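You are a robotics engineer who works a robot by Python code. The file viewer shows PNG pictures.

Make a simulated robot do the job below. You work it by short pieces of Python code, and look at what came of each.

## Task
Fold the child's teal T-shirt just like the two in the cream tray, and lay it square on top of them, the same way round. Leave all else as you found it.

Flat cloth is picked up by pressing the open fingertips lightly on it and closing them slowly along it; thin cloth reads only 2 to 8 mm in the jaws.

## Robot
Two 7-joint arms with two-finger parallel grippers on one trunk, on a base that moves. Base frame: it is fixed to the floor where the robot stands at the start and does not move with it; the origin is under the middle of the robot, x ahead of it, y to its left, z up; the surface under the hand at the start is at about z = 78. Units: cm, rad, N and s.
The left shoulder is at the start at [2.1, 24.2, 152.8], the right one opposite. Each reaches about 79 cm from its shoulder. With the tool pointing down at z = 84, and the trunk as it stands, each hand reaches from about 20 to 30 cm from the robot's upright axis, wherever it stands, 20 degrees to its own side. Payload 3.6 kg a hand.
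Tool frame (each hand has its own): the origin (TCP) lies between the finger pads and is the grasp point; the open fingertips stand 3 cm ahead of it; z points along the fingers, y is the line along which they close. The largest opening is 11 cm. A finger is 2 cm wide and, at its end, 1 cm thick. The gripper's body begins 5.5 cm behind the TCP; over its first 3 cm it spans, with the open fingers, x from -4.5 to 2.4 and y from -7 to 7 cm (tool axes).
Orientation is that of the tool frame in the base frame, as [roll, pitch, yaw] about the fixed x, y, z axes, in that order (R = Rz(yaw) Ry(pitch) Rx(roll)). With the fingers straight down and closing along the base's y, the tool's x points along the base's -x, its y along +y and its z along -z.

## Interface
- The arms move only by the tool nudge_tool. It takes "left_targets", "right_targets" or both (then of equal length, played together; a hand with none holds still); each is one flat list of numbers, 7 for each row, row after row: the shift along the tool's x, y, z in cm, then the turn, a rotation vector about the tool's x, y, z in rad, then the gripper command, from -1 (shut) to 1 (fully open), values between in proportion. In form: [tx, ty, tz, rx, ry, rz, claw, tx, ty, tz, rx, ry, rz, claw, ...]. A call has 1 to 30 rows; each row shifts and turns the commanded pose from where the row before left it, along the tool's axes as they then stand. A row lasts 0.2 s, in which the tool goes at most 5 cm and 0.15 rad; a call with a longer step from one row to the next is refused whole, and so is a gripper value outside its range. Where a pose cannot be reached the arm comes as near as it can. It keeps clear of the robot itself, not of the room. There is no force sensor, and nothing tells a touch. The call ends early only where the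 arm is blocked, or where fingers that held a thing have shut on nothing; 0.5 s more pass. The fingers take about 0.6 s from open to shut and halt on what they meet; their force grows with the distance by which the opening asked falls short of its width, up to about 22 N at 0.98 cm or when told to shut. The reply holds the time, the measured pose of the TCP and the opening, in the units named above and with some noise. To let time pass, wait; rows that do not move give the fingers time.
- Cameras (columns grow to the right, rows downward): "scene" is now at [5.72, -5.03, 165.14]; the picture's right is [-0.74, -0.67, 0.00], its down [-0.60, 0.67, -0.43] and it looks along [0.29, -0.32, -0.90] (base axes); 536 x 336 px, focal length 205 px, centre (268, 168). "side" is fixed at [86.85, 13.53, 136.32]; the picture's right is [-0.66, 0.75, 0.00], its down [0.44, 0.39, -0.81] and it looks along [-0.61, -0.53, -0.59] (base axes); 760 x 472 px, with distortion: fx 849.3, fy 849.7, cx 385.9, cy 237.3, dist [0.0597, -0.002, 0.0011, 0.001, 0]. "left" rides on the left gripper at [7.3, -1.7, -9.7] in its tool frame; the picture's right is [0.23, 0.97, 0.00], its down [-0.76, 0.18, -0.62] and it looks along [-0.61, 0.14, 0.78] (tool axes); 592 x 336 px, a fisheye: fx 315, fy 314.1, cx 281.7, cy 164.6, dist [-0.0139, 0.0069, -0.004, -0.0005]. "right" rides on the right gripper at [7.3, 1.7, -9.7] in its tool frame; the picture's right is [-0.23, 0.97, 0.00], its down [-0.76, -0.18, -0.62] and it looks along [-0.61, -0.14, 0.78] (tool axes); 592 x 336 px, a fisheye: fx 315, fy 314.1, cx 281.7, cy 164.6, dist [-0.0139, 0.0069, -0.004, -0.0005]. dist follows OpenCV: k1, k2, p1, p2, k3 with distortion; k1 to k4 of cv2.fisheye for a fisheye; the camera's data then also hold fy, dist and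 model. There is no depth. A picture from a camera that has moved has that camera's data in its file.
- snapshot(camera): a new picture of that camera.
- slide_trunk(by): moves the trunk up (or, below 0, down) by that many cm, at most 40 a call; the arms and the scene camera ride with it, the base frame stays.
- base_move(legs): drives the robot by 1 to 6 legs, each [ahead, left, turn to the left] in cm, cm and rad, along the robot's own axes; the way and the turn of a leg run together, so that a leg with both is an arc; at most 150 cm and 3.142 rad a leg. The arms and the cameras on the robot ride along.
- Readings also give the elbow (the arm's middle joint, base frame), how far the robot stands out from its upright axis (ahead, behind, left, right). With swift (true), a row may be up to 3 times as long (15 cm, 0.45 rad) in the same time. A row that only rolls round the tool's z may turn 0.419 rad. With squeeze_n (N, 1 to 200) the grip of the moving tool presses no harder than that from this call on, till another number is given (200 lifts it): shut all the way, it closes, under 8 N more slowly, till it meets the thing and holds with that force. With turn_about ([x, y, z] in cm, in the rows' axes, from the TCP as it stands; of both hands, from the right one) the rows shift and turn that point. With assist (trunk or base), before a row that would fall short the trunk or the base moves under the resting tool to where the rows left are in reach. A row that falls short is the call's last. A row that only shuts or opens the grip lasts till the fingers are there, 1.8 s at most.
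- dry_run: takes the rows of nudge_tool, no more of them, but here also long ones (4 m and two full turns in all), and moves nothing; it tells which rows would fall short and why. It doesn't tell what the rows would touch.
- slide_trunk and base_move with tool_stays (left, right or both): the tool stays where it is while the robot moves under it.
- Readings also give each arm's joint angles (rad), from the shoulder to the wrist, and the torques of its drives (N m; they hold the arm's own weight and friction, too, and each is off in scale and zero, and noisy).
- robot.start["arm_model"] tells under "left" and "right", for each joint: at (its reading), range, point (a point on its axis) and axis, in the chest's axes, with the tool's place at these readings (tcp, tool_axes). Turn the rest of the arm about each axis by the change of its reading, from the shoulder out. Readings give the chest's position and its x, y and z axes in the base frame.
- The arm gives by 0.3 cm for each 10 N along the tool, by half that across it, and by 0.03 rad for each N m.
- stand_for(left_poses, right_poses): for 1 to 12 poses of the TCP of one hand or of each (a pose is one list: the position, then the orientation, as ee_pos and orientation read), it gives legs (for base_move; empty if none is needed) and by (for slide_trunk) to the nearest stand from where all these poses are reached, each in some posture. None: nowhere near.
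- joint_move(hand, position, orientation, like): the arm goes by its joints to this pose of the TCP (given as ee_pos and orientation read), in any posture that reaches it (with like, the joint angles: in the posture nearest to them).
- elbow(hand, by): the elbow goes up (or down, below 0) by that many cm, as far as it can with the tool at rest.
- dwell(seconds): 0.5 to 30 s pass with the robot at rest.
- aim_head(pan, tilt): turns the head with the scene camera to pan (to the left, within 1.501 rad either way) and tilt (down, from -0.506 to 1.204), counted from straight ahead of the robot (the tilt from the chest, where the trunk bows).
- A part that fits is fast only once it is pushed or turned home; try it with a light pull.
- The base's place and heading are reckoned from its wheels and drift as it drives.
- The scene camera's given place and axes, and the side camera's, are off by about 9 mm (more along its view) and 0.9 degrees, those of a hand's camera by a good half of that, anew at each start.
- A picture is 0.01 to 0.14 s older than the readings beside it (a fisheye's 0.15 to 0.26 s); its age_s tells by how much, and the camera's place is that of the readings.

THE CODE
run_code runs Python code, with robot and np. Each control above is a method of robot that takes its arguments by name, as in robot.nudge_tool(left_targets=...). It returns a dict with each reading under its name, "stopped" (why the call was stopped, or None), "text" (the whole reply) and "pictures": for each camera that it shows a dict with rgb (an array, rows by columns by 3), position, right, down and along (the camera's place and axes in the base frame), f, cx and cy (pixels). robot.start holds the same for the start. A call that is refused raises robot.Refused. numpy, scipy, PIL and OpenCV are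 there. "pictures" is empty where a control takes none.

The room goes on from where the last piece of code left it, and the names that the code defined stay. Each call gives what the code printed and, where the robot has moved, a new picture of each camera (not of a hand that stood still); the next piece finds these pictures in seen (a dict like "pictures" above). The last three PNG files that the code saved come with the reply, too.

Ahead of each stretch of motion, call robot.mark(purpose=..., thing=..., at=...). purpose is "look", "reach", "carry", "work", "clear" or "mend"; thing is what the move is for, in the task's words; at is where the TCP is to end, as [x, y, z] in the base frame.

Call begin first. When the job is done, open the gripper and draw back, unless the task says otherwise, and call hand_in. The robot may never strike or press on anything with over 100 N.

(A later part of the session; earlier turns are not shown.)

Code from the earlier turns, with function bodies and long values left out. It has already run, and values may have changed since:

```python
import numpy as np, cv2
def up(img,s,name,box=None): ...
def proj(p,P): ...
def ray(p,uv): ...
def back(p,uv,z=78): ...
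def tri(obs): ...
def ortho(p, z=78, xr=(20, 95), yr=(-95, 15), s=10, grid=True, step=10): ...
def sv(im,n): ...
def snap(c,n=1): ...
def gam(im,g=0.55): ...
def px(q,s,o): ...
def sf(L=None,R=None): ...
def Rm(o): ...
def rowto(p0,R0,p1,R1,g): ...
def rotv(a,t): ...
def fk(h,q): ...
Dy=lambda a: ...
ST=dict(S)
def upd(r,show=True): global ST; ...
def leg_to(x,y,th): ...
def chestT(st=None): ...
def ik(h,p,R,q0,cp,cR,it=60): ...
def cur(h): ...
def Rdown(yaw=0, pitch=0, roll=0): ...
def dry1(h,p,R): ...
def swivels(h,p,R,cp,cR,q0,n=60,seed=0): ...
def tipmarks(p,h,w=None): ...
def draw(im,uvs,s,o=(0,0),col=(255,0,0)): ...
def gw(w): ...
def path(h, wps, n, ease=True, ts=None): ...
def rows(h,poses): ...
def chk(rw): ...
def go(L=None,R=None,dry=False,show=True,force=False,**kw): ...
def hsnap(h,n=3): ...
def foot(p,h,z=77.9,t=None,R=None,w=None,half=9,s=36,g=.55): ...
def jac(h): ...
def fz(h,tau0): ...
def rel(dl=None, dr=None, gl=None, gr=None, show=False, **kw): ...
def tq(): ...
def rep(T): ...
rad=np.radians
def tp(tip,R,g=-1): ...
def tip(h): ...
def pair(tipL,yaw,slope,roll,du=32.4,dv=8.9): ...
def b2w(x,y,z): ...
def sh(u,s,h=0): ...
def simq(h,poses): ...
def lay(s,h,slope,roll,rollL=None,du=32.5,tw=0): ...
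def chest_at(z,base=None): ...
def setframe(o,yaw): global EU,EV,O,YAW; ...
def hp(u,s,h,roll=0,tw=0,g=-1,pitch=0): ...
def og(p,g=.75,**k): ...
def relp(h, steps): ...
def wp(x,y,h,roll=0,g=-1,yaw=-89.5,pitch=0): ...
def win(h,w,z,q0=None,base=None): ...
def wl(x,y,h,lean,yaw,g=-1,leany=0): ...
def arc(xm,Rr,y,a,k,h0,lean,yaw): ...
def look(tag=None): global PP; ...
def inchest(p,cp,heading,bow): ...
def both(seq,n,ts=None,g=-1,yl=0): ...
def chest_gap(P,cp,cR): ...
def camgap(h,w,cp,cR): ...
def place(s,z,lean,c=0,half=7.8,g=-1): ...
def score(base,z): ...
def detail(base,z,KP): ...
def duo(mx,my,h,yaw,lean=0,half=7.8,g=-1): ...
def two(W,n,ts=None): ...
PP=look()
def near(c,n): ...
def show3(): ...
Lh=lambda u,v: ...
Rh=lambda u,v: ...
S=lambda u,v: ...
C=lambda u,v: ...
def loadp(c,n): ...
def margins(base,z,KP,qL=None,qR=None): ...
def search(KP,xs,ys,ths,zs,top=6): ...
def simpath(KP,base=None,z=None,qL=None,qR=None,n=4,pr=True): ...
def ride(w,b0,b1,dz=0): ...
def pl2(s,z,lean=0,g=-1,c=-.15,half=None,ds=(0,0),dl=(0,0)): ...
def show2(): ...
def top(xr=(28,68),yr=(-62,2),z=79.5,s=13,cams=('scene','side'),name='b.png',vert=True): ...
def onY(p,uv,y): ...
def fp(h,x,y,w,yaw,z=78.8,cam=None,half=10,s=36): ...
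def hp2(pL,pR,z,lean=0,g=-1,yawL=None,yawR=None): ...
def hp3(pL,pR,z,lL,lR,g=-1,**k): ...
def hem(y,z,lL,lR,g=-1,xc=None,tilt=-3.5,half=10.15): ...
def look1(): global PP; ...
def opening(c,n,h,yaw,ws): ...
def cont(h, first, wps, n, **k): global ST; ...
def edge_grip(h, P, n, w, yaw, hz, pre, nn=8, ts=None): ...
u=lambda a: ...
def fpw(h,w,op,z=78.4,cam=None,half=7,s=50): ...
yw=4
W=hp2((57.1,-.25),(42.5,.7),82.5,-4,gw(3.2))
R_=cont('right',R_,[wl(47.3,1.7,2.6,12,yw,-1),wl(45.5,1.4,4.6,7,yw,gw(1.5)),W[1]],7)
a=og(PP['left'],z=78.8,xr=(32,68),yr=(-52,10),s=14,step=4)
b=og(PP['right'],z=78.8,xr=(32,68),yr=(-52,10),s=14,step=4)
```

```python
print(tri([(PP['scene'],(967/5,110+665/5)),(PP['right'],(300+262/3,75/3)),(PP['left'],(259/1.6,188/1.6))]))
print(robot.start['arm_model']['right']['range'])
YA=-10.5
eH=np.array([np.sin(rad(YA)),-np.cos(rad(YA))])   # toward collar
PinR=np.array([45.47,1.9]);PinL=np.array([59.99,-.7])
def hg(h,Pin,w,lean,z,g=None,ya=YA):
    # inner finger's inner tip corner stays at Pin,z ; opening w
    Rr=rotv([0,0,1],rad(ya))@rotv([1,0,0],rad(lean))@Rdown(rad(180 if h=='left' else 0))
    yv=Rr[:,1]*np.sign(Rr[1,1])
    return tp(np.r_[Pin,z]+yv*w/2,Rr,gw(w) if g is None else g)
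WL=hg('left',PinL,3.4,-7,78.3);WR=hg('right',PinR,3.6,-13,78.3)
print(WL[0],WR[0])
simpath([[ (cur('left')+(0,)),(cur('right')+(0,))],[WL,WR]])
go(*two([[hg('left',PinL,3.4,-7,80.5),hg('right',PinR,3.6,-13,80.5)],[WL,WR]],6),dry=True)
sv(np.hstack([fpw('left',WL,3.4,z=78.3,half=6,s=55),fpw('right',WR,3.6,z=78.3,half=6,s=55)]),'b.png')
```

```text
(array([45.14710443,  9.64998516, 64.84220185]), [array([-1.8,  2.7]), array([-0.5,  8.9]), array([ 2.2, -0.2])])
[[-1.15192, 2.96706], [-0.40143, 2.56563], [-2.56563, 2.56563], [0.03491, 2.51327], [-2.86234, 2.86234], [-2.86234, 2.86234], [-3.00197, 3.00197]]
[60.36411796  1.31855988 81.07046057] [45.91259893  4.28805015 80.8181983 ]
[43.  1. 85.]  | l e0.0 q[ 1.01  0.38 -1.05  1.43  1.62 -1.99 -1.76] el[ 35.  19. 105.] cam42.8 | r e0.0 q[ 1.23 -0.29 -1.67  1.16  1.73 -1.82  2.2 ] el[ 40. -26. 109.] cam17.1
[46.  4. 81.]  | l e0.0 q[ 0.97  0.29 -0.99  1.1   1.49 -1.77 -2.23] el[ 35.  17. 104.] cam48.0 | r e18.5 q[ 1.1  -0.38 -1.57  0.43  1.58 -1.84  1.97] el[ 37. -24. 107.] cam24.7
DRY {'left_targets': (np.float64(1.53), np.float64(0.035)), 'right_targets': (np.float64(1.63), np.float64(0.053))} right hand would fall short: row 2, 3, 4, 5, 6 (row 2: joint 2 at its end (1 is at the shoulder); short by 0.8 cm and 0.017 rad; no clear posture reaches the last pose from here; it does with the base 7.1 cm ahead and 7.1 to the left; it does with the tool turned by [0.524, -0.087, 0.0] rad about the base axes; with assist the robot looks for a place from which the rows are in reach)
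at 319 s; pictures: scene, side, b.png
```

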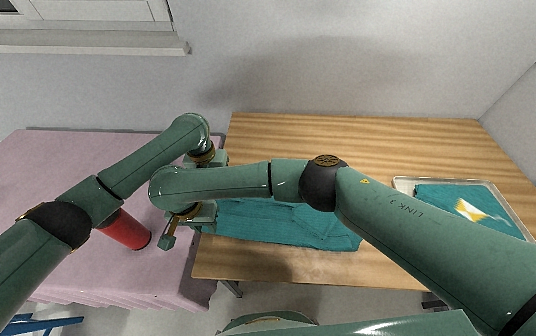

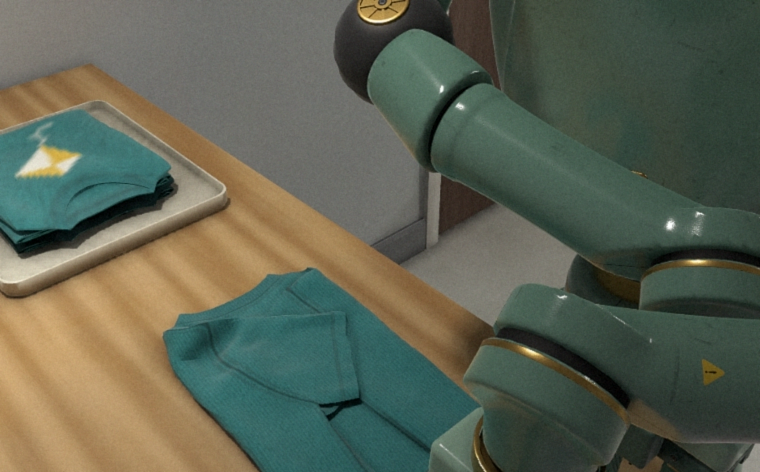

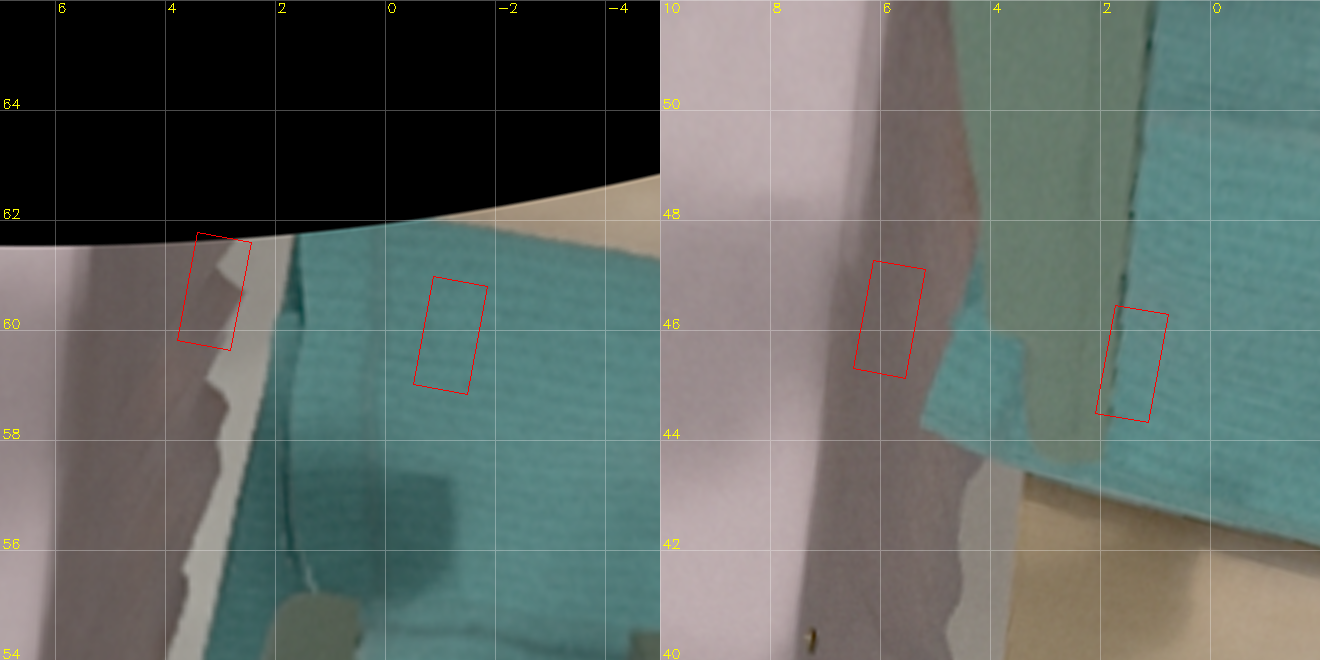

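```python
print(back(PP['scene'],(240,296),0))
M0=np.array([53.25,3.35]);AX=-9.5
eS=np.array([np.sin(rad(AX)),-np.cos(rad(AX))]);nS=np.array([np.cos(rad(AX)),np.sin(rad(AX))])
def sp(t,h,lean,g=-1,half=7.35,c=0,dt=(0,0),dl=(0,0)):
    m=M0+t*eS+c*nS
    return hp3(m+half*nS+dt[0]*eS,m-half*nS+dt[1]*eS,78+h,lean+dl[0],lean+dl[1],g,yawL=AX,yawR=AX)
KP=[[WL,WR],sp(4,5,-8),sp(9,12,-8),sp(16,17,-5),sp(23,18,0)]
for b in [(6.8,-15.5,.25),(7,-14,.2),(6,-12,.17),(7.5,-16,.3),(5.5,-10,.12)]:
    print(b,np.hypot(b[0]-35,b[1]));simpath([[ride(cur(h)+(0,),ST['robot x, y, heading'],b) for h in('left','right')]]+KP,base=b,n=8)
```

```text
[37.2608937  -0.35316532  0.        ]
(6.8, -15.5, 0.25) 32.179030439091854
[39.  8. 85.]  | l e0.0 q[ 1.01  0.38 -1.05  1.43  1.62 -1.99 -1.76] el[ 28.  24. 105.] cam42.8 | r e0.0 q[ 1.23 -0.29 -1.67  1.16  1.73 -1.82  2.2 ] el[ 41. -19. 109.] cam17.1
[46.  4. 81.]  | l e0.0 q[ 1.11 -0.06 -1.04  0.66  1.42 -1.66 -2.47] el[ 34.  12. 107.] cam48.3 | r e0.0 q[ 1.19 -0.36 -1.67  0.7   1.76 -1.82  2.15] el[ 39. -18. 109.] cam25.4
[45.  1. 86.]  | l e0.0 q[ 1.12 -0.03 -1.03  0.87  1.51 -1.84 -2.24] el[ 34.  13. 107.] cam45.9 | r e0.0 q[ 1.29 -0.09 -1.65  1.25  1.84 -1.88  2.4 ] el[ 45. -25. 110.] cam21.2
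[45. -4. 93.]  | l e0.0 q[ 1.2  -0.07 -1.04  1.02  1.66 -2.05 -1.96] el[ 35.  12. 109.] cam43.1 | r e0.0 q[ 1.45  0.09 -1.65  1.61  2.03 -1.97  2.6 ] el[ 48. -30. 115.] cam17.0
[ 43. -11.  98.]  | l e0.0 q[ 1.3  -0.24 -1.08  0.98  1.74 -2.16 -1.75] el[ 36.   7. 112.] cam40.2 | r e0.0 q[ 1.56  0.35 -1.62  1.98  2.11 -1.97  2.7 ] el[ 50. -38. 118.] cam12.7
[ 42. -18.  99.]  | l e4.3 q[ 1.53 -0.38 -1.47  0.73  1.96 -1.92 -1.78] el[ 37.   2. 118.] cam38.5 | r e0.0 q[ 1.53  0.63 -1.57  2.28  2.03 -1.93  2.68] el[ 49. -46. 118.] cam9.8
(7, -14, 0.2) 31.304951684997057
[40.  7. 85.]  | l e0.0 q[ 1.01  0.38 -1.05  1.43  1.62 -1.99 -1.76] el[ 30.  25. 105.] cam42.8 | r e0.0 q[ 1.23 -0.29 -1.67  1.16  1.73 -1.82  2.2 ] el[ 41. -20. 109.] cam17.1
[46.  4. 81.]  | l e0.0 q[ 1.07  0.02 -1.04  0.8   1.43 -1.7  -2.36] el[ 34.  14. 105.] cam47.7 | r e0.0 q[ 1.18 -0.37 -1.68  0.73  1.76 -1.83  2.14] el[ 39. -18. 109.] cam24.3
[45.  1. 86.]  | l e0.0 q[ 1.1   0.03 -1.03  0.97  1.53 -1.86 -2.15] el[ 35.  15. 106.] cam45.3 | r e0.0 q[ 1.29 -0.11 -1.66  1.26  1.83 -1.88  2.38] el[ 44. -25. 110.] cam20.2
[45. -4. 93.]  | l e0.0 q[ 1.18 -0.02 -1.05  1.1   1.68 -2.06 -1.88] el[ 36.  13. 109.] cam42.7 | r e0.0 q[ 1.45  0.08 -1.65  1.62  2.03 -1.98  2.58] el[ 48. -30. 115.] cam16.1
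[ 43. -11.  98.]  | l e0.0 q[ 1.3  -0.19 -1.1   1.04  1.77 -2.16 -1.68] el[ 38.   8. 112.] cam40.0 | r e0.0 q[ 1.56  0.33 -1.62  1.98  2.1  -1.97  2.67] el[ 49. -38. 118.] cam12.2
[ 42. -18.  99.]  | l e2.4 q[ 1.48 -0.38 -1.36  0.77  1.88 -2.   -1.69] el[ 38.   2. 117.] cam38.5 | r e0.0 q[ 1.53  0.62 -1.57  2.27  2.03 -1.93  2.64] el[ 47. -47. 118.] cam9.6
(6, -12, 0.17) 31.38470965295043
[40.  8. 85.]  | l e0.0 q[ 1.01  0.38 -1.05  1.43  1.62 -1.99 -1.76] el[ 30.  26. 105.] cam42.8 | r e0.0 q[ 1.23 -0.29 -1.67  1.16  1.73 -1.82  2.2 ] el[ 40. -19. 109.] cam17.1
[46.  4. 81.]  | l e0.0 q[ 1.08 -0.01 -1.04  0.74  1.42 -1.68 -2.36] el[ 35.  15. 106.] cam48.1 | r e0.0 q[ 1.19 -0.33 -1.68  0.78  1.75 -1.83  2.13] el[ 39. -18. 108.] cam24.1
[45.  1. 86.]  | l e0.0 q[ 1.11  0.   -1.03  0.92  1.51 -1.84 -2.15] el[ 35.  15. 107.] cam45.9 | r e0.0 q[ 1.29 -0.08 -1.66  1.28  1.83 -1.88  2.34] el[ 43. -25. 110.] cam20.2
[45. -4. 93.]  | l e0.0 q[ 1.2  -0.05 -1.04  1.03  1.65 -2.04 -1.89] el[ 36.  14. 109.] cam43.4 | r e0.0 q[ 1.46  0.11 -1.65  1.63  2.02 -1.98  2.53] el[ 46. -30. 115.] cam16.3
[ 43. -11.  98.]  | l e0.0 q[ 1.31 -0.24 -1.08  0.95  1.72 -2.14 -1.71] el[ 37.   8. 113.] cam40.9 | r e0.0 q[ 1.56  0.37 -1.62  1.98  2.1  -1.98  2.61] el[ 47. -38. 118.] cam12.8
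[ 42. -18.  99.]  | l e6.1 q[ 1.56 -0.38 -1.5   0.63  2.   -1.88 -1.78] el[ 38.   3. 119.] cam39.7 | r e0.0 q[ 1.52  0.66 -1.56  2.25  2.03 -1.93  2.55] el[ 45. -47. 118.] cam10.7
(7.5, -16, 0.3) 31.815876539866068
[38.  9. 85.]  | l e0.0 q[ 1.01  0.38 -1.05  1.43  1.62 -1.99 -1.76] el[ 27.  25. 105.] cam42.8 | r e0.0 q[ 1.23 -0.29 -1.67  1.16  1.73 -1.82  2.2 ] el[ 42. -18. 109.] cam17.1
[46.  4. 81.]  | l e0.0 q[ 1.12 -0.12 -1.06  0.59  1.41 -1.64 -2.53] el[ 34.  11. 107.] cam47.8 | r e0.0 q[ 1.2  -0.29 -1.67  0.81  1.78 -1.83  2.24] el[ 42. -18. 108.] cam25.3
[45.  1. 86.]  | l e0.0 q[ 1.13 -0.08 -1.04  0.82  1.5  -1.83 -2.28] el[ 34.  12. 107.] cam45.3 | r e0.0 q[ 1.3  -0.04 -1.66  1.31  1.84 -1.87  2.46] el[ 47. -25. 110.] cam21.0
[45. -4. 93.]  | l e0.0 q[ 1.2  -0.13 -1.04  0.98  1.64 -2.04 -1.99] el[ 35.  11. 109.] cam42.5 | r e0.0 q[ 1.46  0.14 -1.66  1.67  2.03 -1.96  2.65] el[ 50. -30. 115.] cam16.6
[ 43. -11.  98.]  | l e0.0 q[ 1.3  -0.29 -1.09  0.95  1.72 -2.16 -1.78] el[ 36.   6. 113.] cam39.4 | r e0.0 q[ 1.57  0.39 -1.63  2.03  2.1  -1.96  2.76] el[ 52. -37. 119.] cam12.2
[ 42. -18.  99.]  | l e6.7 q[ 1.57 -0.38 -1.55  0.72  2.03 -1.87 -1.81] el[ 37.   3. 119.] cam37.6 | r e0.0 q[ 1.54  0.67 -1.59  2.33  2.02 -1.91  2.74] el[ 51. -46. 118.] cam9.0
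(5.5, -10, 0.12) 31.148836254345042
[40.  9. 85.]  | l e0.0 q[ 1.01  0.38 -1.05  1.43  1.62 -1.99 -1.76] el[ 32.  27. 105.] cam42.8 | r e0.0 q[ 1.23 -0.29 -1.67  1.16  1.73 -1.82  2.2 ] el[ 39. -18. 109.] cam17.1
[46.  4. 81.]  | l e0.0 q[ 1.07  0.02 -1.04  0.78  1.42 -1.68 -2.31] el[ 35.  16. 106.] cam48.2 | r e0.0 q[ 1.19 -0.33 -1.69  0.81  1.75 -1.83  2.1 ] el[ 38. -18. 108.] cam23.5
[45.  1. 86.]  | l e0.0 q[ 1.1   0.03 -1.03  0.94  1.51 -1.84 -2.1 ] el[ 36.  16. 106.] cam46.0 | r e0.0 q[ 1.29 -0.08 -1.66  1.29  1.82 -1.89  2.3 ] el[ 42. -25. 110.] cam19.8
[45. -4. 93.]  | l e0.0 q[ 1.2  -0.04 -1.03  1.04  1.65 -2.03 -1.86] el[ 37.  14. 109.] cam43.7 | r e0.0 q[ 1.46  0.11 -1.65  1.63  2.02 -1.98  2.48] el[ 45. -30. 115.] cam16.2
[ 43. -11.  98.]  | l e0.0 q[ 1.32 -0.23 -1.07  0.93  1.71 -2.13 -1.69] el[ 38.   9. 113.] cam41.5 | r e0.0 q[ 1.56  0.37 -1.61  1.97  2.1  -1.98  2.55] el[ 45. -38. 118.] cam13.0
[ 42. -18.  99.]  | l e7.0 q[ 1.57 -0.38 -1.51  0.56  2.01 -1.87 -1.79] el[ 38.   4. 119.] cam40.5 | r e0.0 q[ 1.52  0.67 -1.55  2.23  2.04 -1.94  2.47] el[ 42. -47. 118.] cam11.4
at 319 s; pictures: none, as the robot has not moved
```

```python
p=robot.start['pictures']['scene'];im=p['rgb'].copy()
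im=cv2.resize(im,None,fx=2.5,fy=2.5,interpolation=cv2.INTER_CUBIC)
q=dict(PP['scene']);q.update({k:np.array(p[k],float) for k in('position','right','down','along')})
for c in[(2.9,-39),(11,-26)]:
    for a in np.linspace(0,6.28,60):
        uv=proj(q,np.array([c[0]+31*np.cos(a),c[1]+31*np.sin(a),0]));cv2.circle(im,(int(uv[0]*2.5),int(uv[1]*2.5)),2,(255,0,0),-1)
sv(im,'a.png')
b4=(6.79,-15.55,.28)
KP=[[WL,WR],sp(4,5,-8),sp(7,10,-6),sp(11,14,-3)]
qq=simpath([[ride(cur(h)+(0,),ST['robot x, y, heading'],b4) for h in('left','right')]]+KP,base=b4,n=8)
for D in(24,27):
    b5=(6.79+D*eS[0],-15.55+D*eS[1],.28);print(b5)
    simpath([sp(11+D,14,-3),sp(39,8,5),sp(41.5,3,10),sp(41.5,1.6,10),sp(46,2,0),sp(44,7,0)],base=b5,qL=qq['left'],qR=qq['right'],n=8)
```

```text
[38.  8. 85.]  | l e0.0 q[ 1.01  0.38 -1.05  1.43  1.62 -1.99 -1.76] el[ 27.  25. 105.] cam42.8 | r e0.0 q[ 1.23 -0.29 -1.67  1.16  1.73 -1.82  2.2 ] el[ 41. -19. 109.] cam17.1
[46.  4. 81.]  | l e0.0 q[ 1.14 -0.13 -1.05  0.54  1.41 -1.62 -2.54] el[ 34.  10. 108.] cam48.3 | r e0.0 q[ 1.2  -0.31 -1.67  0.77  1.77 -1.82  2.19] el[ 40. -18. 109.] cam25.6
[45.  1. 86.]  | l e0.0 q[ 1.14 -0.09 -1.03  0.79  1.49 -1.82 -2.29] el[ 34.  12. 108.] cam45.9 | r e0.0 q[ 1.3  -0.05 -1.65  1.28  1.84 -1.87  2.42] el[ 46. -25. 110.] cam21.3
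[45. -2. 91.]  | l e0.0 q[ 1.19 -0.11 -1.04  0.93  1.58 -1.99 -2.07] el[ 34.  11. 109.] cam43.9 | r e0.0 q[ 1.4   0.09 -1.64  1.56  1.94 -1.92  2.56] el[ 48. -29. 113.] cam18.2
[44. -6. 95.]  | l e0.0 q[ 1.25 -0.19 -1.07  0.95  1.65 -2.12 -1.88] el[ 35.   9. 111.] cam41.8 | r e0.0 q[ 1.48  0.25 -1.61  1.83  1.99 -1.92  2.65] el[ 50. -33. 116.] cam15.2
(np.float64(2.8288574593437366), np.float64(-39.22085443689356), 0.28)
Traceback (most recent call last):
  File "code103", line 1, in hp3
    def hp3(pL,pR,z,lL,lR,g=-1,**k): return [hp2(pL,pR,z,lL,g,**k)[0],hp2(pL,pR,z,lR,g,**k)[1]]
                                             ~~~^^^^^^^^^^^^^^^^^^
  File "code102", line 6, in hp2
    out.append(tp([p_[0],p_[1],z],rotv([0,0,1],rad(ya))@rotv([1,0,0],rad(lean))@Rdown(rad(y0)),g))
                                                                                ~~~~~^^^^^^^^^
  File "code8", line 20, in Rdown
    return rotv([0,0,1],yaw)@rotv([0,1,0],-pitch)@rotv([1,0,0],roll)@Rm(D)
                                                                     ~~^^^
  File "code5", line 13, in Rm
    def Rm(o): return Rot.from_euler('xyz',o).as_matrix()
                      ~~~~~~~~~~~~~~^^^^^^^^^
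ValueError: Expected `angles` to be at most 2-dimensional with width equal to number of axes specified, got () for shape
at 319 s; pictures: a.png
```

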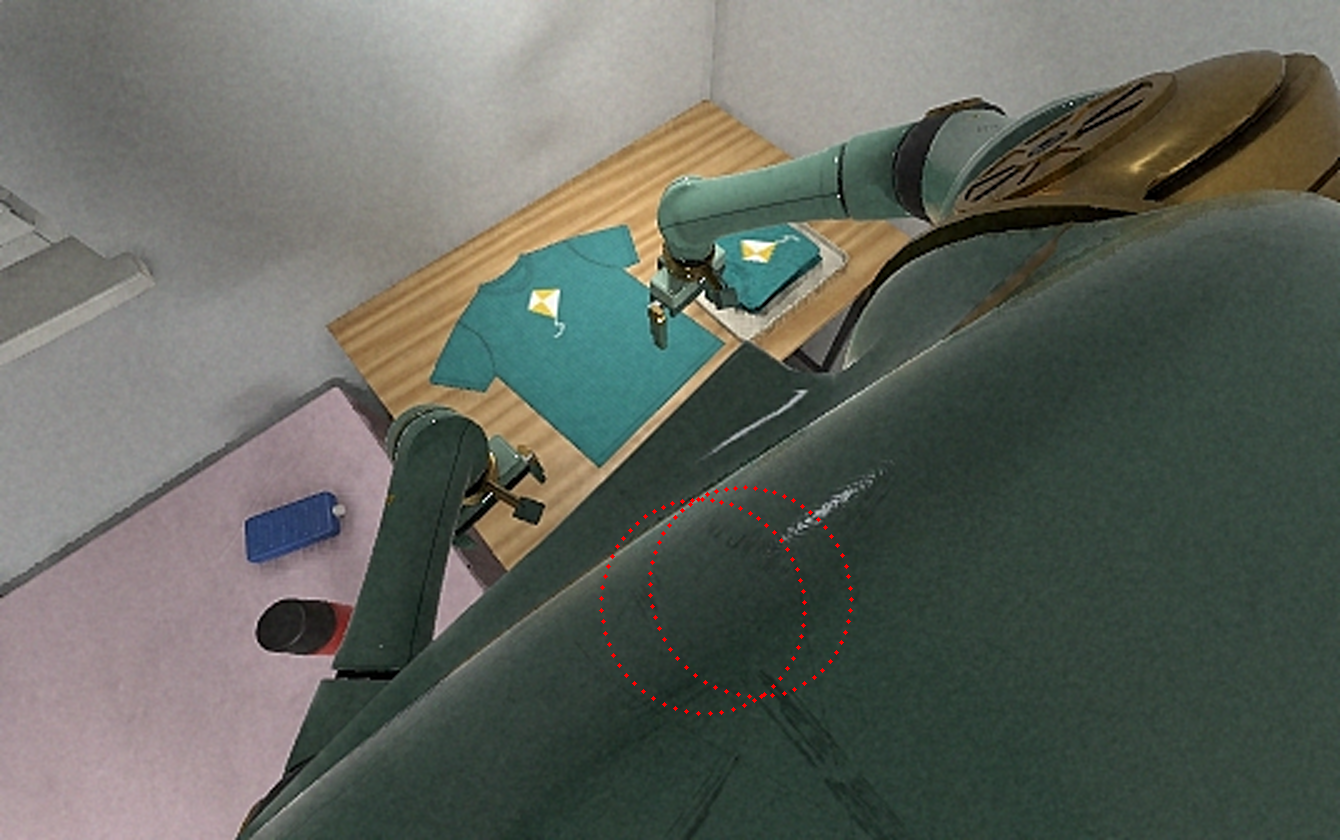

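```python
D=[np.pi,0,np.pi]
print(hg('right',PinR,3.6,-13,78.3)[1].round(3)-WR[1].round(3))
b4=(6.79,-15.55,.26)
KP=[[WL,WR],sp(4,5,-8),sp(7,10,-6),sp(11,14,-3)]
qq=simpath([[ride(cur(h)+(0,),ST['robot x, y, heading'],b4) for h in('left','right')]]+KP,base=b4,n=8)
for dd in(24,27):
    b5=(6.79+dd*eS[0],-15.55+dd*eS[1],.26);print(b5)
    q5=simpath([sp(11+dd,14,-3),sp(39,8,5),sp(41.5,3,10),sp(41.5,1.6,10),sp(46,2,0),sp(44,7,0)],base=b5,qL=qq['left'],qR=qq['right'],n=8)
```

```text
[[0. 0. 0.]
 [0. 0. 0.]
 [0. 0. 0.]]
[38.  8. 85.]  | l e0.0 q[ 1.01  0.38 -1.05  1.43  1.62 -1.99 -1.76] el[ 28.  24. 105.] cam42.8 | r e0.0 q[ 1.23 -0.29 -1.67  1.16  1.73 -1.82  2.2 ] el[ 41. -19. 109.] cam17.1
[46.  4. 81.]  | l e0.0 q[ 1.12 -0.08 -1.05  0.62  1.41 -1.65 -2.5 ] el[ 34.  11. 107.] cam48.3 | r e0.0 q[ 1.19 -0.35 -1.67  0.72  1.76 -1.82  2.16] el[ 40. -18. 109.] cam25.5
[45.  1. 86.]  | l e0.0 q[ 1.13 -0.05 -1.03  0.84  1.5  -1.83 -2.26] el[ 34.  13. 107.] cam45.9 | r e0.0 q[ 1.3  -0.08 -1.65  1.26  1.84 -1.88  2.4 ] el[ 45. -25. 110.] cam21.3
[45. -2. 91.]  | l e0.0 q[ 1.18 -0.07 -1.05  0.97  1.59 -2.   -2.04] el[ 35.  12. 109.] cam43.9 | r e0.0 q[ 1.4   0.06 -1.63  1.54  1.94 -1.92  2.54] el[ 48. -29. 113.] cam18.1
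[44. -6. 95.]  | l e0.0 q[ 1.25 -0.16 -1.08  0.99  1.67 -2.13 -1.85] el[ 36.   9. 111.] cam41.8 | r e0.0 q[ 1.47  0.23 -1.61  1.81  1.99 -1.93  2.64] el[ 49. -34. 116.] cam15.2
(np.float64(2.8288574593437366), np.float64(-39.22085443689356), 0.26)
[ 40. -30.  95.]  | l e0.0 q[ 1.25 -0.16 -1.08  0.99  1.67 -2.13 -1.85] el[ 32. -14. 111.] cam41.8 | r e0.0 q[ 1.47  0.23 -1.61  1.81  1.99 -1.93  2.64] el[ 45. -57. 116.] cam15.2
[ 40. -34.  89.]  | l e0.0 q[ 1.21 -0.36 -1.21  0.72  1.44 -1.95 -1.94] el[ 31. -21. 110.] cam40.9 | r e0.0 q[ 1.25  0.44 -1.59  1.98  1.63 -1.76  2.53] el[ 44. -64. 110.] cam13.4
[ 39. -37.  84.]  | l e11.9 q[ 1.24 -0.38 -1.57  0.37  1.56 -1.67 -2.06] el[ 31. -22. 110.] cam41.1 | r e0.0 q[ 1.09  0.56 -1.58  2.01  1.37 -1.59  2.38] el[ 41. -69. 107.] cam13.5
[ 39. -37.  83.]  | l e13.5 q[ 1.22 -0.38 -1.57  0.32  1.52 -1.63 -2.1 ] el[ 30. -22. 110.] cam41.5 | r e0.0 q[ 1.06  0.56 -1.59  1.98  1.33 -1.56  2.36] el[ 41. -69. 106.] cam13.9
[ 38. -41.  83.]  | l e13.8 q[ 1.23 -0.38 -1.57  0.34  1.64 -1.53 -2.16] el[ 30. -22. 110.] cam41.1 | r e0.0 q[ 1.13  0.58 -1.65  2.02  1.5  -1.73  2.46] el[ 41. -69. 107.] cam13.1
[ 39. -39.  88.]  | l e4.5 q[ 1.33 -0.38 -1.56  0.57  1.76 -1.66 -2.02] el[ 32. -21. 113.] cam40.2 | r e0.0 q[ 1.25  0.53 -1.63  2.06  1.67 -1.82  2.56] el[ 43. -67. 110.] cam12.3
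(np.float64(2.333714641761703), np.float64(-42.179711241505245), 0.26)
[ 40. -33.  95.]  | l e0.0 q[ 1.25 -0.16 -1.08  0.99  1.67 -2.13 -1.85] el[ 31. -17. 111.] cam41.8 | r e0.0 q[ 1.47  0.23 -1.61  1.81  1.99 -1.93  2.64] el[ 45. -60. 116.] cam15.2
[ 40. -34.  89.]  | l e0.0 q[ 1.2  -0.27 -1.19  0.8   1.46 -1.98 -1.94] el[ 31. -21. 110.] cam41.7 | r e0.0 q[ 1.26  0.35 -1.58  1.88  1.65 -1.76  2.52] el[ 43. -64. 110.] cam14.6
[ 39. -37.  84.]  | l e6.3 q[ 1.24 -0.38 -1.5   0.43  1.51 -1.69 -2.08] el[ 30. -25. 110.] cam41.8 | r e0.0 q[ 1.1   0.47 -1.58  1.93  1.4  -1.6   2.39] el[ 41. -69. 106.] cam14.5
[ 39. -37.  83.]  | l e8.5 q[ 1.23 -0.38 -1.57  0.36  1.54 -1.62 -2.13] el[ 30. -25. 110.] cam42.1 | r e0.0 q[ 1.07  0.46 -1.58  1.89  1.36 -1.57  2.36] el[ 41. -69. 106.] cam14.9
[ 38. -41.  83.]  | l e8.6 q[ 1.24 -0.38 -1.56  0.38  1.65 -1.54 -2.18] el[ 30. -25. 110.] cam41.6 | r e0.0 q[ 1.14  0.48 -1.65  1.93  1.53 -1.74  2.46] el[ 42. -69. 107.] cam14.0
[ 39. -39.  88.]  | l e0.0 q[ 1.34 -0.35 -1.55  0.68  1.75 -1.68 -2.01] el[ 31. -23. 113.] cam40.9 | r e0.0 q[ 1.26  0.44 -1.63  1.97  1.69 -1.82  2.56] el[ 43. -67. 110.] cam13.4
at 319 s; pictures: none, as the robot has not moved
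```

```python
q1L=np.array([1.25,-.16,-1.08,.99,1.67,-2.13,-1.85]);q1R=np.array([1.47,.23,-1.61,1.81,1.99,-1.93,2.64])
KT=[pl2(12,103,-5,half=8),pl2(0,101.5,-12,half=8),pl2(8,98,-12,half=8),pl2(15,91,-10,half=8),pl2(18.6,83.5,-8,half=8),pl2(23.5,84,8,half=8)]
res=[]
for x in(7,9,11,13):
  for y in(-50,-53,-56,-59):
    for th in(-.4,-.5,-.6,-.7,-.8):
      for z in(123,130):
        o=margins((x,y,th),z,KT,q1L,q1R);res.append((min(v for k,v in o),x,y,th,z,o))
res.sort(key=lambda a:-a[0])
for r_ in res[:12]:print(r_)
```

```text
(3.9, 9, -50, -0.8, 130, [('R6', 6.3), ('wall', 4.5), ('R6', 6.0), ('R2', 5.1), ('R2', 3.9), ('R2', 4.3)])
(3.6, 11, -50, -0.8, 130, [('R6', 6.3), ('wall', 3.6), ('R6', 6.0), ('R2', 5.8), ('R2', 4.6), ('camR', 4.9)])
(3.5, 7, -50, -0.7, 130, [('L6', 6.2), ('wall', 3.5), ('R6', 6.2), ('R2', 6.0), ('R2', 4.6), ('R2', 5.0)])
(3.4, 7, -50, -0.8, 123, [('R6', 5.3), ('wall', 3.4), ('R6', 4.8), ('R2', 4.4), ('R2', 3.4), ('R2', 3.7)])
(3.0, 7, -50, -0.8, 130, [('R2', 6.1), ('wall', 5.5), ('R6', 6.1), ('R2', 4.3), ('R2', 3.0), ('R2', 3.4)])
(2.7, 13, -50, -0.8, 130, [('camR', 5.8), ('wall', 2.7), ('R6', 6.0), ('camR', 4.7), ('camR', 4.4), ('camR', 3.4)])
(2.6, 9, -50, -0.7, 130, [('L6', 6.2), ('wall', 2.6), ('R6', 6.1), ('R2', 6.6), ('R2', 5.3), ('R2', 5.8)])
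(2.5, 9, -53, -0.8, 130, [('R2', 5.8), ('wall', 2.5), ('R6', 6.0), ('R2', 4.1), ('R2', 2.9), ('R2', 3.4)])
(2.4, 9, -50, -0.8, 123, [('R5', 5.2), ('wall', 2.4), ('R6', 4.9), ('R2', 5.0), ('R2', 4.1), ('camR', 4.1)])
(2.0, 7, -53, -0.8, 130, [('R2', 5.1), ('wall', 3.5), ('R2', 5.6), ('R2', 3.4), ('R2', 2.0), ('R2', 2.5)])
(1.7, 7, -50, -0.6, 130, [('L6', 6.2), ('wall', 1.7), ('wall', 6.2), ('R6', 7.2), ('R2', 6.2), ('R2', 6.6)])
(1.7, 11, -50, -0.7, 130, [('L6', 6.2), ('wall', 1.7), ('wall', 6.0), ('camR', 6.2), ('R2', 6.0), ('camR', 5.2)])
at 319 s; pictures: none, as the robot has not moved
```

```python
KF=[sp(35,14,8),sp(39,8,8),sp(41.5,1.6,8),sp(46,2,0),sp(44.5,6,10,half=8.2),sp(44.5,.6,10,half=8.2),sp(36,18,0,half=8.2),sp(40,22,0,half=8.2)]
res=[]
for x in(7,9):
  for y in(-19,-21,-23,-25,-27):
    if np.hypot(x-35,y)<32.3: continue
    for th in(-.65,-.72,-.8):
      for z in(123,130):
        o=margins((x,y,th),z,KF,q1L,q1R);res.append((min(v for k,v in o),x,y,th,z,o))
res.sort(key=lambda a:-a[0])
for r_ in res[:12]:print(r_)
```

```text
(3.5, 7, -19, -0.72, 123, [('R2', 4.3), ('L6', 5.7), ('R2', 6.6), ('R2', 7.2), ('L6', 5.5), ('L6', 7.2), ('R2', 3.5), ('L6', 3.7)])
(3.4, 7, -19, -0.65, 123, [('L6', 4.8), ('L6', 5.5), ('L6', 7.1), ('R2', 8.5), ('L6', 5.6), ('L4', 6.6), ('L6', 3.8), ('L6', 3.4)])
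(3.4, 7, -19, -0.72, 130, [('R2', 4.3), ('R2', 5.5), ('R2', 5.7), ('L4', 6.2), ('L4', 6.0), ('L4', 3.4), ('R2', 3.7), ('L6', 4.9)])
(3.3, 7, -21, -0.65, 130, [('R2', 4.7), ('R2', 6.1), ('R2', 6.4), ('L4', 6.1), ('L4', 5.9), ('L4', 3.3), ('R2', 4.0), ('L6', 4.7)])
(3.3, 7, -23, -0.65, 130, [('R2', 4.0), ('R2', 5.4), ('R2', 5.8), ('R2', 6.4), ('L4', 7.1), ('L4', 4.9), ('R2', 3.3), ('L6', 4.8)])
(3.2, 7, -21, -0.65, 123, [('camR', 4.7), ('L6', 5.6), ('L6', 7.0), ('R2', 7.9), ('L6', 5.4), ('L6', 7.1), ('camR', 3.2), ('L6', 3.5)])
(3.0, 7, -21, -0.72, 130, [('R2', 3.6), ('R2', 4.9), ('R2', 5.2), ('R2', 5.8), ('L4', 7.1), ('L4', 4.9), ('R2', 3.0), ('R2', 4.6)])
(3.0, 9, -21, -0.65, 130, [('camR', 4.9), ('R2', 6.8), ('R2', 7.2), ('L4', 6.9), ('L4', 6.7), ('L4', 4.4), ('camR', 3.0), ('camR', 4.0)])
(2.7, 7, -21, -0.72, 123, [('R2', 3.5), ('R2', 5.3), ('R2', 6.1), ('R2', 6.6), ('L6', 5.5), ('L6', 7.0), ('R2', 2.7), ('camR', 3.7)])
(2.7, 9, -21, -0.72, 130, [('R2', 4.3), ('R2', 5.7), ('R2', 6.1), ('R2', 6.6), ('L6', 7.7), ('L4', 5.8), ('camR', 2.7), ('camR', 3.9)])
(2.5, 7, -19, -0.8, 130, [('R2', 3.0), ('R2', 4.2), ('R2', 4.3), ('R2', 4.8), ('R2', 6.4), ('L4', 5.2), ('R2', 2.5), ('R2', 4.0)])
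(2.4, 7, -23, -0.65, 123, [('R2', 3.9), ('L6', 5.6), ('R2', 6.6), ('R2', 7.2), ('L6', 5.3), ('L6', 6.8), ('camR', 2.4), ('camR', 2.9)])
at 319 s; pictures: none, as the robot has not moved
```

```python
robot.mark(purpose='reach',thing="teal T-shirt (hem corners)",at=[45.9,4.3,84.5])
r=robot.base_move(legs=[leg_to(6.79,-15.55,.27)],tool_stays='both');upd(r,True)
L_,R_=two([[hg('left',PinL,3.4,-7,82),hg('right',PinR,3.6,-13,82.2)]],4)
go(L_,R_)
look()
WL=hg('left',PinL,3.4,-7,78.3);WR=hg('right',PinR,3.6,-13,78.3)
sv(np.hstack([fpw('left',WL,3.4,z=78.3,half=6,s=55),fpw('right',WR,3.6,z=78.3,half=6,s=55)]),'b.png');show2()
```

```text
t 319.5 stopped None
  left [57.16, -0.79, 86.97] [3.072, 0.0, -0.064] w 3.26 q [1.025, 0.318, -1.056, 1.36, 1.611, -1.984, -1.796] elb [34.57, 18.62, 105.0]
  right [42.56, 0.98, 85.41] [-3.07, 0.002, 3.073] w 3.17 q [1.237, -0.258, -1.667, 1.18, 1.733, -1.819, 2.215] elb [40.01, -26.02, 109.49]
  base [6.79, -15.89, 0.089] chest [10.63, -15.19, 122.73] [0.9895, 0.0885, -0.114] out [62.0, 31.0, 39.0, 31.0] trunk [-34.1, 42.2]
DRY {'left_targets': (np.float64(1.29), np.float64(0.038)), 'right_targets': (np.float64(1.39), np.float64(0.056))} right hand would fall short: row 3, 4 (row 3: joint 2 at its end (1 is at the shoulder); short by 1.3 cm and 0.052 rad; no clear posture reaches the last pose from here; it does with the base 7.1 cm ahead and 7.1 to the left; it does with the tool turned by [0.524, -0.087, 0.0] rad about the base axes; with assist the robot looks for a place from which the rows are in reach)
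at 320 s; pictures: scene, side, b.png, c.png, a.png
```

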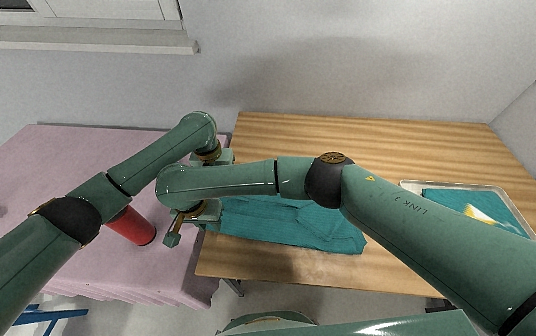

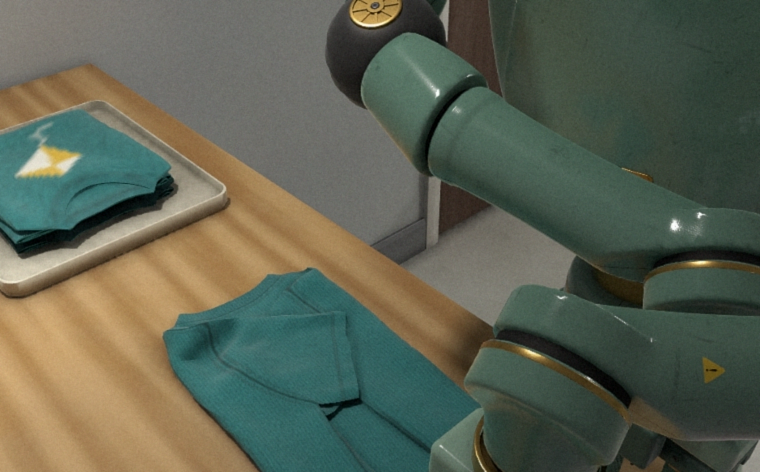

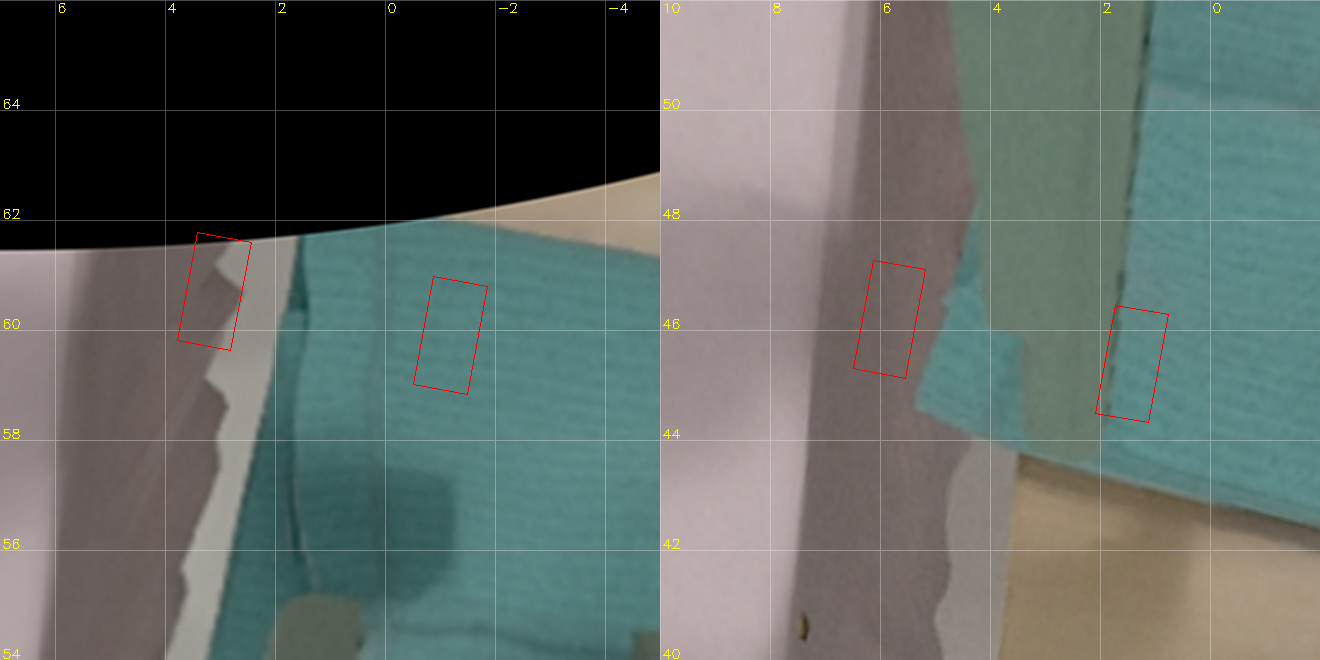

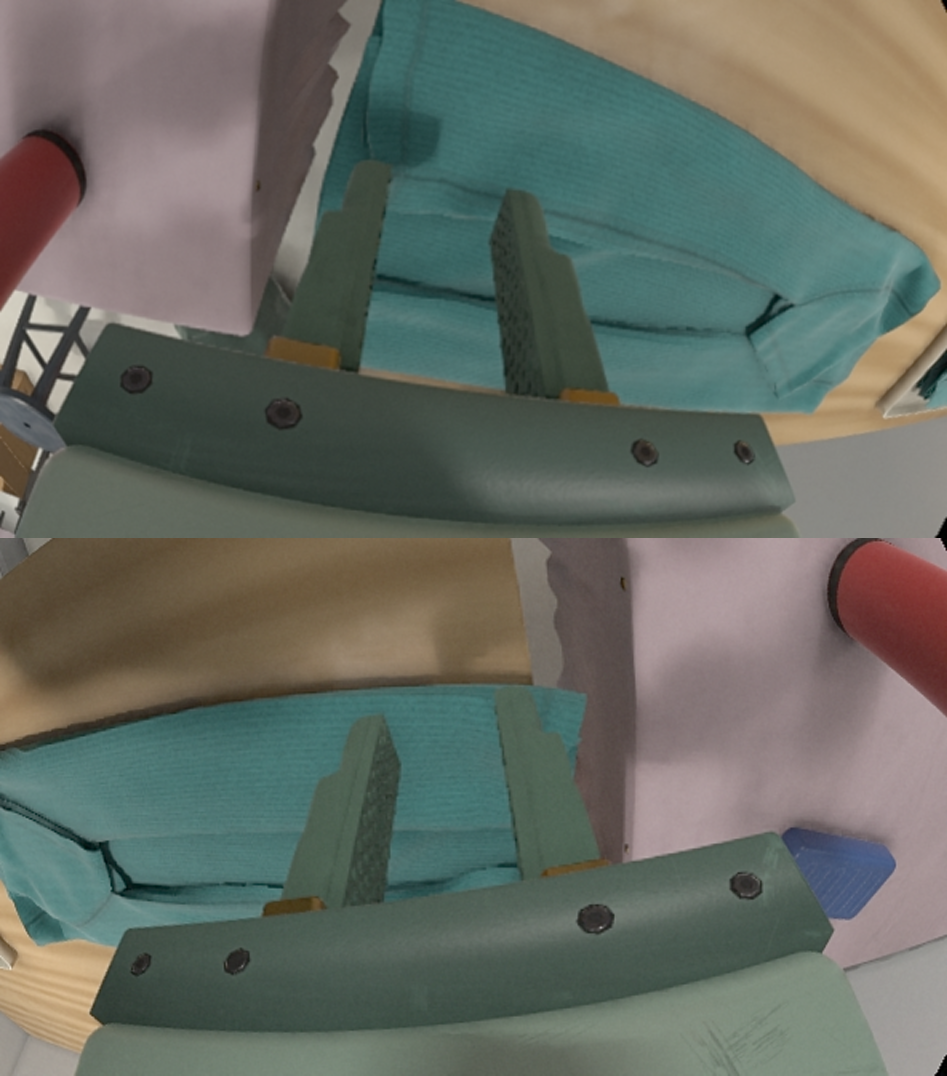

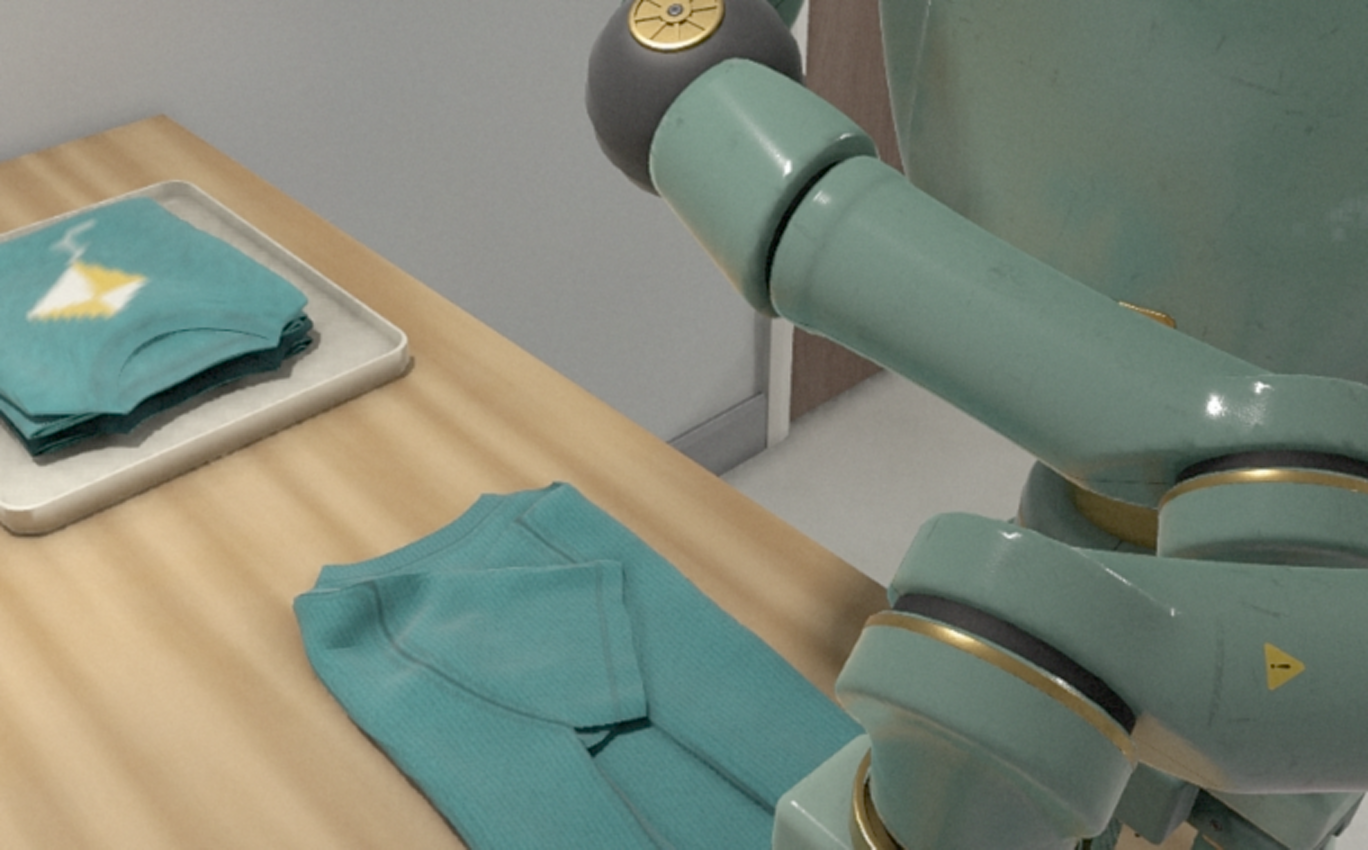

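```python
print(r['text'][:1500])
```

```text
t: 319.5
left_ee_pos: [57.16, -0.79, 86.97]
left_orientation: [3.072, 0.0, -0.064]
left_grip_width: 3.26
left_joint angles: [1.025, 0.318, -1.056, 1.36, 1.611, -1.984, -1.796]
left_joint torques: [13.93, -0.71, 5.02, 3.62, 0.06, 0.01, 0.08]
left_elbow: [34.57, 18.62, 105.0]
right_ee_pos: [42.56, 0.98, 85.41]
right_orientation: [-3.07, 0.002, 3.073]
right_grip_width: 3.17
right_joint angles: [1.237, -0.258, -1.667, 1.18, 1.733, -1.819, 2.215]
right_joint torques: [12.87, -5.44, 5.5, 2.48, 0.08, -0.02, 0.0]
right_elbow: [40.01, -26.02, 109.49]
trunk travel left (down, up): [-34.1, 42.2]
robot x, y, heading: [6.79, -15.89, 0.089]
stands out: [62.0, 31.0, 39.0, 31.0]
chest position: [10.63, -15.19, 122.73]
chest axes: [[0.9895, 0.0885, -0.114], [-0.0891, 0.996, -0.0001], [0.1135, 0.0102, 0.9935]]
head pan, tilt: [-0.101, 0.899]
cut short: leg 1
at 320 s; pictures: none, as the robot has not moved
```

```python
im=gam(PP['scene']['f32'],.6)
up(im,8,'a.png',(190,250,350,336))
for uv in[(220,333),(232,320),(250,313),(270,311),(300,315),(320,325)]:
    print(uv,[np.round(np.hypot(*(back(PP['scene'],uv,z)[:2]-[6.79,-15.55])),1) for z in(5,15,25)])
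print(back(PP['scene'],(241,296),0))
```

```text
(220, 333) [np.float64(28.0), np.float64(26.5), np.float64(25.0)]
(232, 320) [np.float64(26.7), np.float64(25.5), np.float64(24.3)]
(250, 313) [np.float64(23.8), np.float64(23.0), np.float64(22.2)]
(270, 311) [np.float64(22.4), np.float64(21.8), np.float64(21.2)]
(300, 315) [np.float64(26.2), np.float64(25.1), np.float64(24.0)]
(320, 325) [np.float64(30.8), np.float64(29.0), np.float64(27.2)]
[36.7452256   0.04573491  0.        ]
at 320 s; pictures: a.png
```

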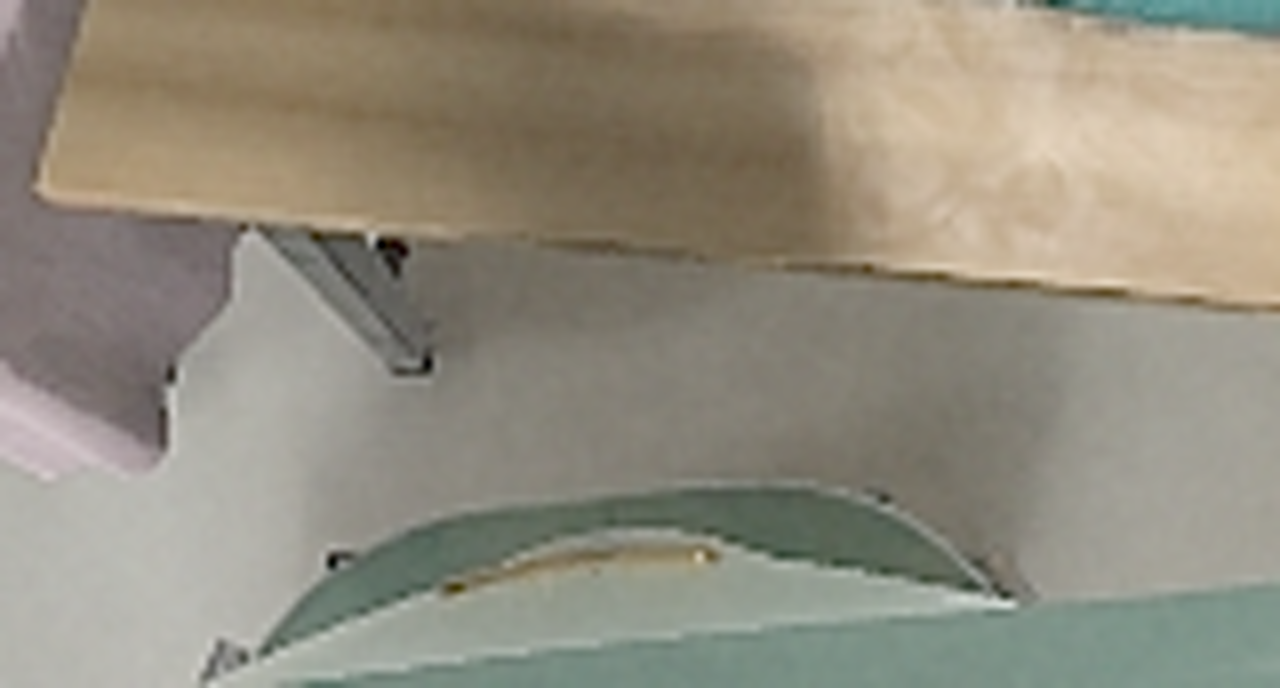

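```python
r=robot.base_move(legs=[leg_to(7,-14.5,.24)]);upd(r,True);print(r['text'].split('\n')[-1])
L_,R_=two([[hg('left',PinL,3.4,-7,82),hg('right',PinR,3.6,-13,82.2)]],5)
go(L_,R_)
look()
sv(np.hstack([fpw('left',WL,3.4,z=78.3,half=6,s=55),fpw('right',WR,3.6,z=78.3,half=6,s=55)]),'b.png');show2()
```

```text
t 321.4 stopped None
  left [54.53, 7.9, 86.98] [3.072, 0.0, 0.086] w 3.26 q [1.127, 0.361, -1.229, 1.361, 1.676, -1.848, -1.805] elb [30.21, 25.09, 107.39]
  right [39.83, 7.53, 85.42] [-3.07, 0.002, -3.06] w 3.17 q [1.237, -0.258, -1.667, 1.18, 1.735, -1.819, 2.217] elb [41.39, -19.5, 109.52]
  base [6.62, -14.44, 0.24] chest [10.73, -13.29, 122.7] [0.965, 0.236, -0.1143] out [62.0, 30.0, 40.0, 31.0] trunk [-34.0, 42.3]
head pan, tilt: [-0.101, 0.899]
DRY {'left_targets': (np.float64(2.21), np.float64(0.067)), 'right_targets': (np.float64(1.69), np.float64(0.075))} right hand would fall short: row 3 (row 3: the arm would meet the other arm; short by 1.0 cm and 0.035 rad; the last pose is in reach with the trunk moved by -15.0 cm; with assist the robot looks for a place from which the rows are in reach)
at 321 s; pictures: scene, right, left, side, b.png, c.png, a.png
```

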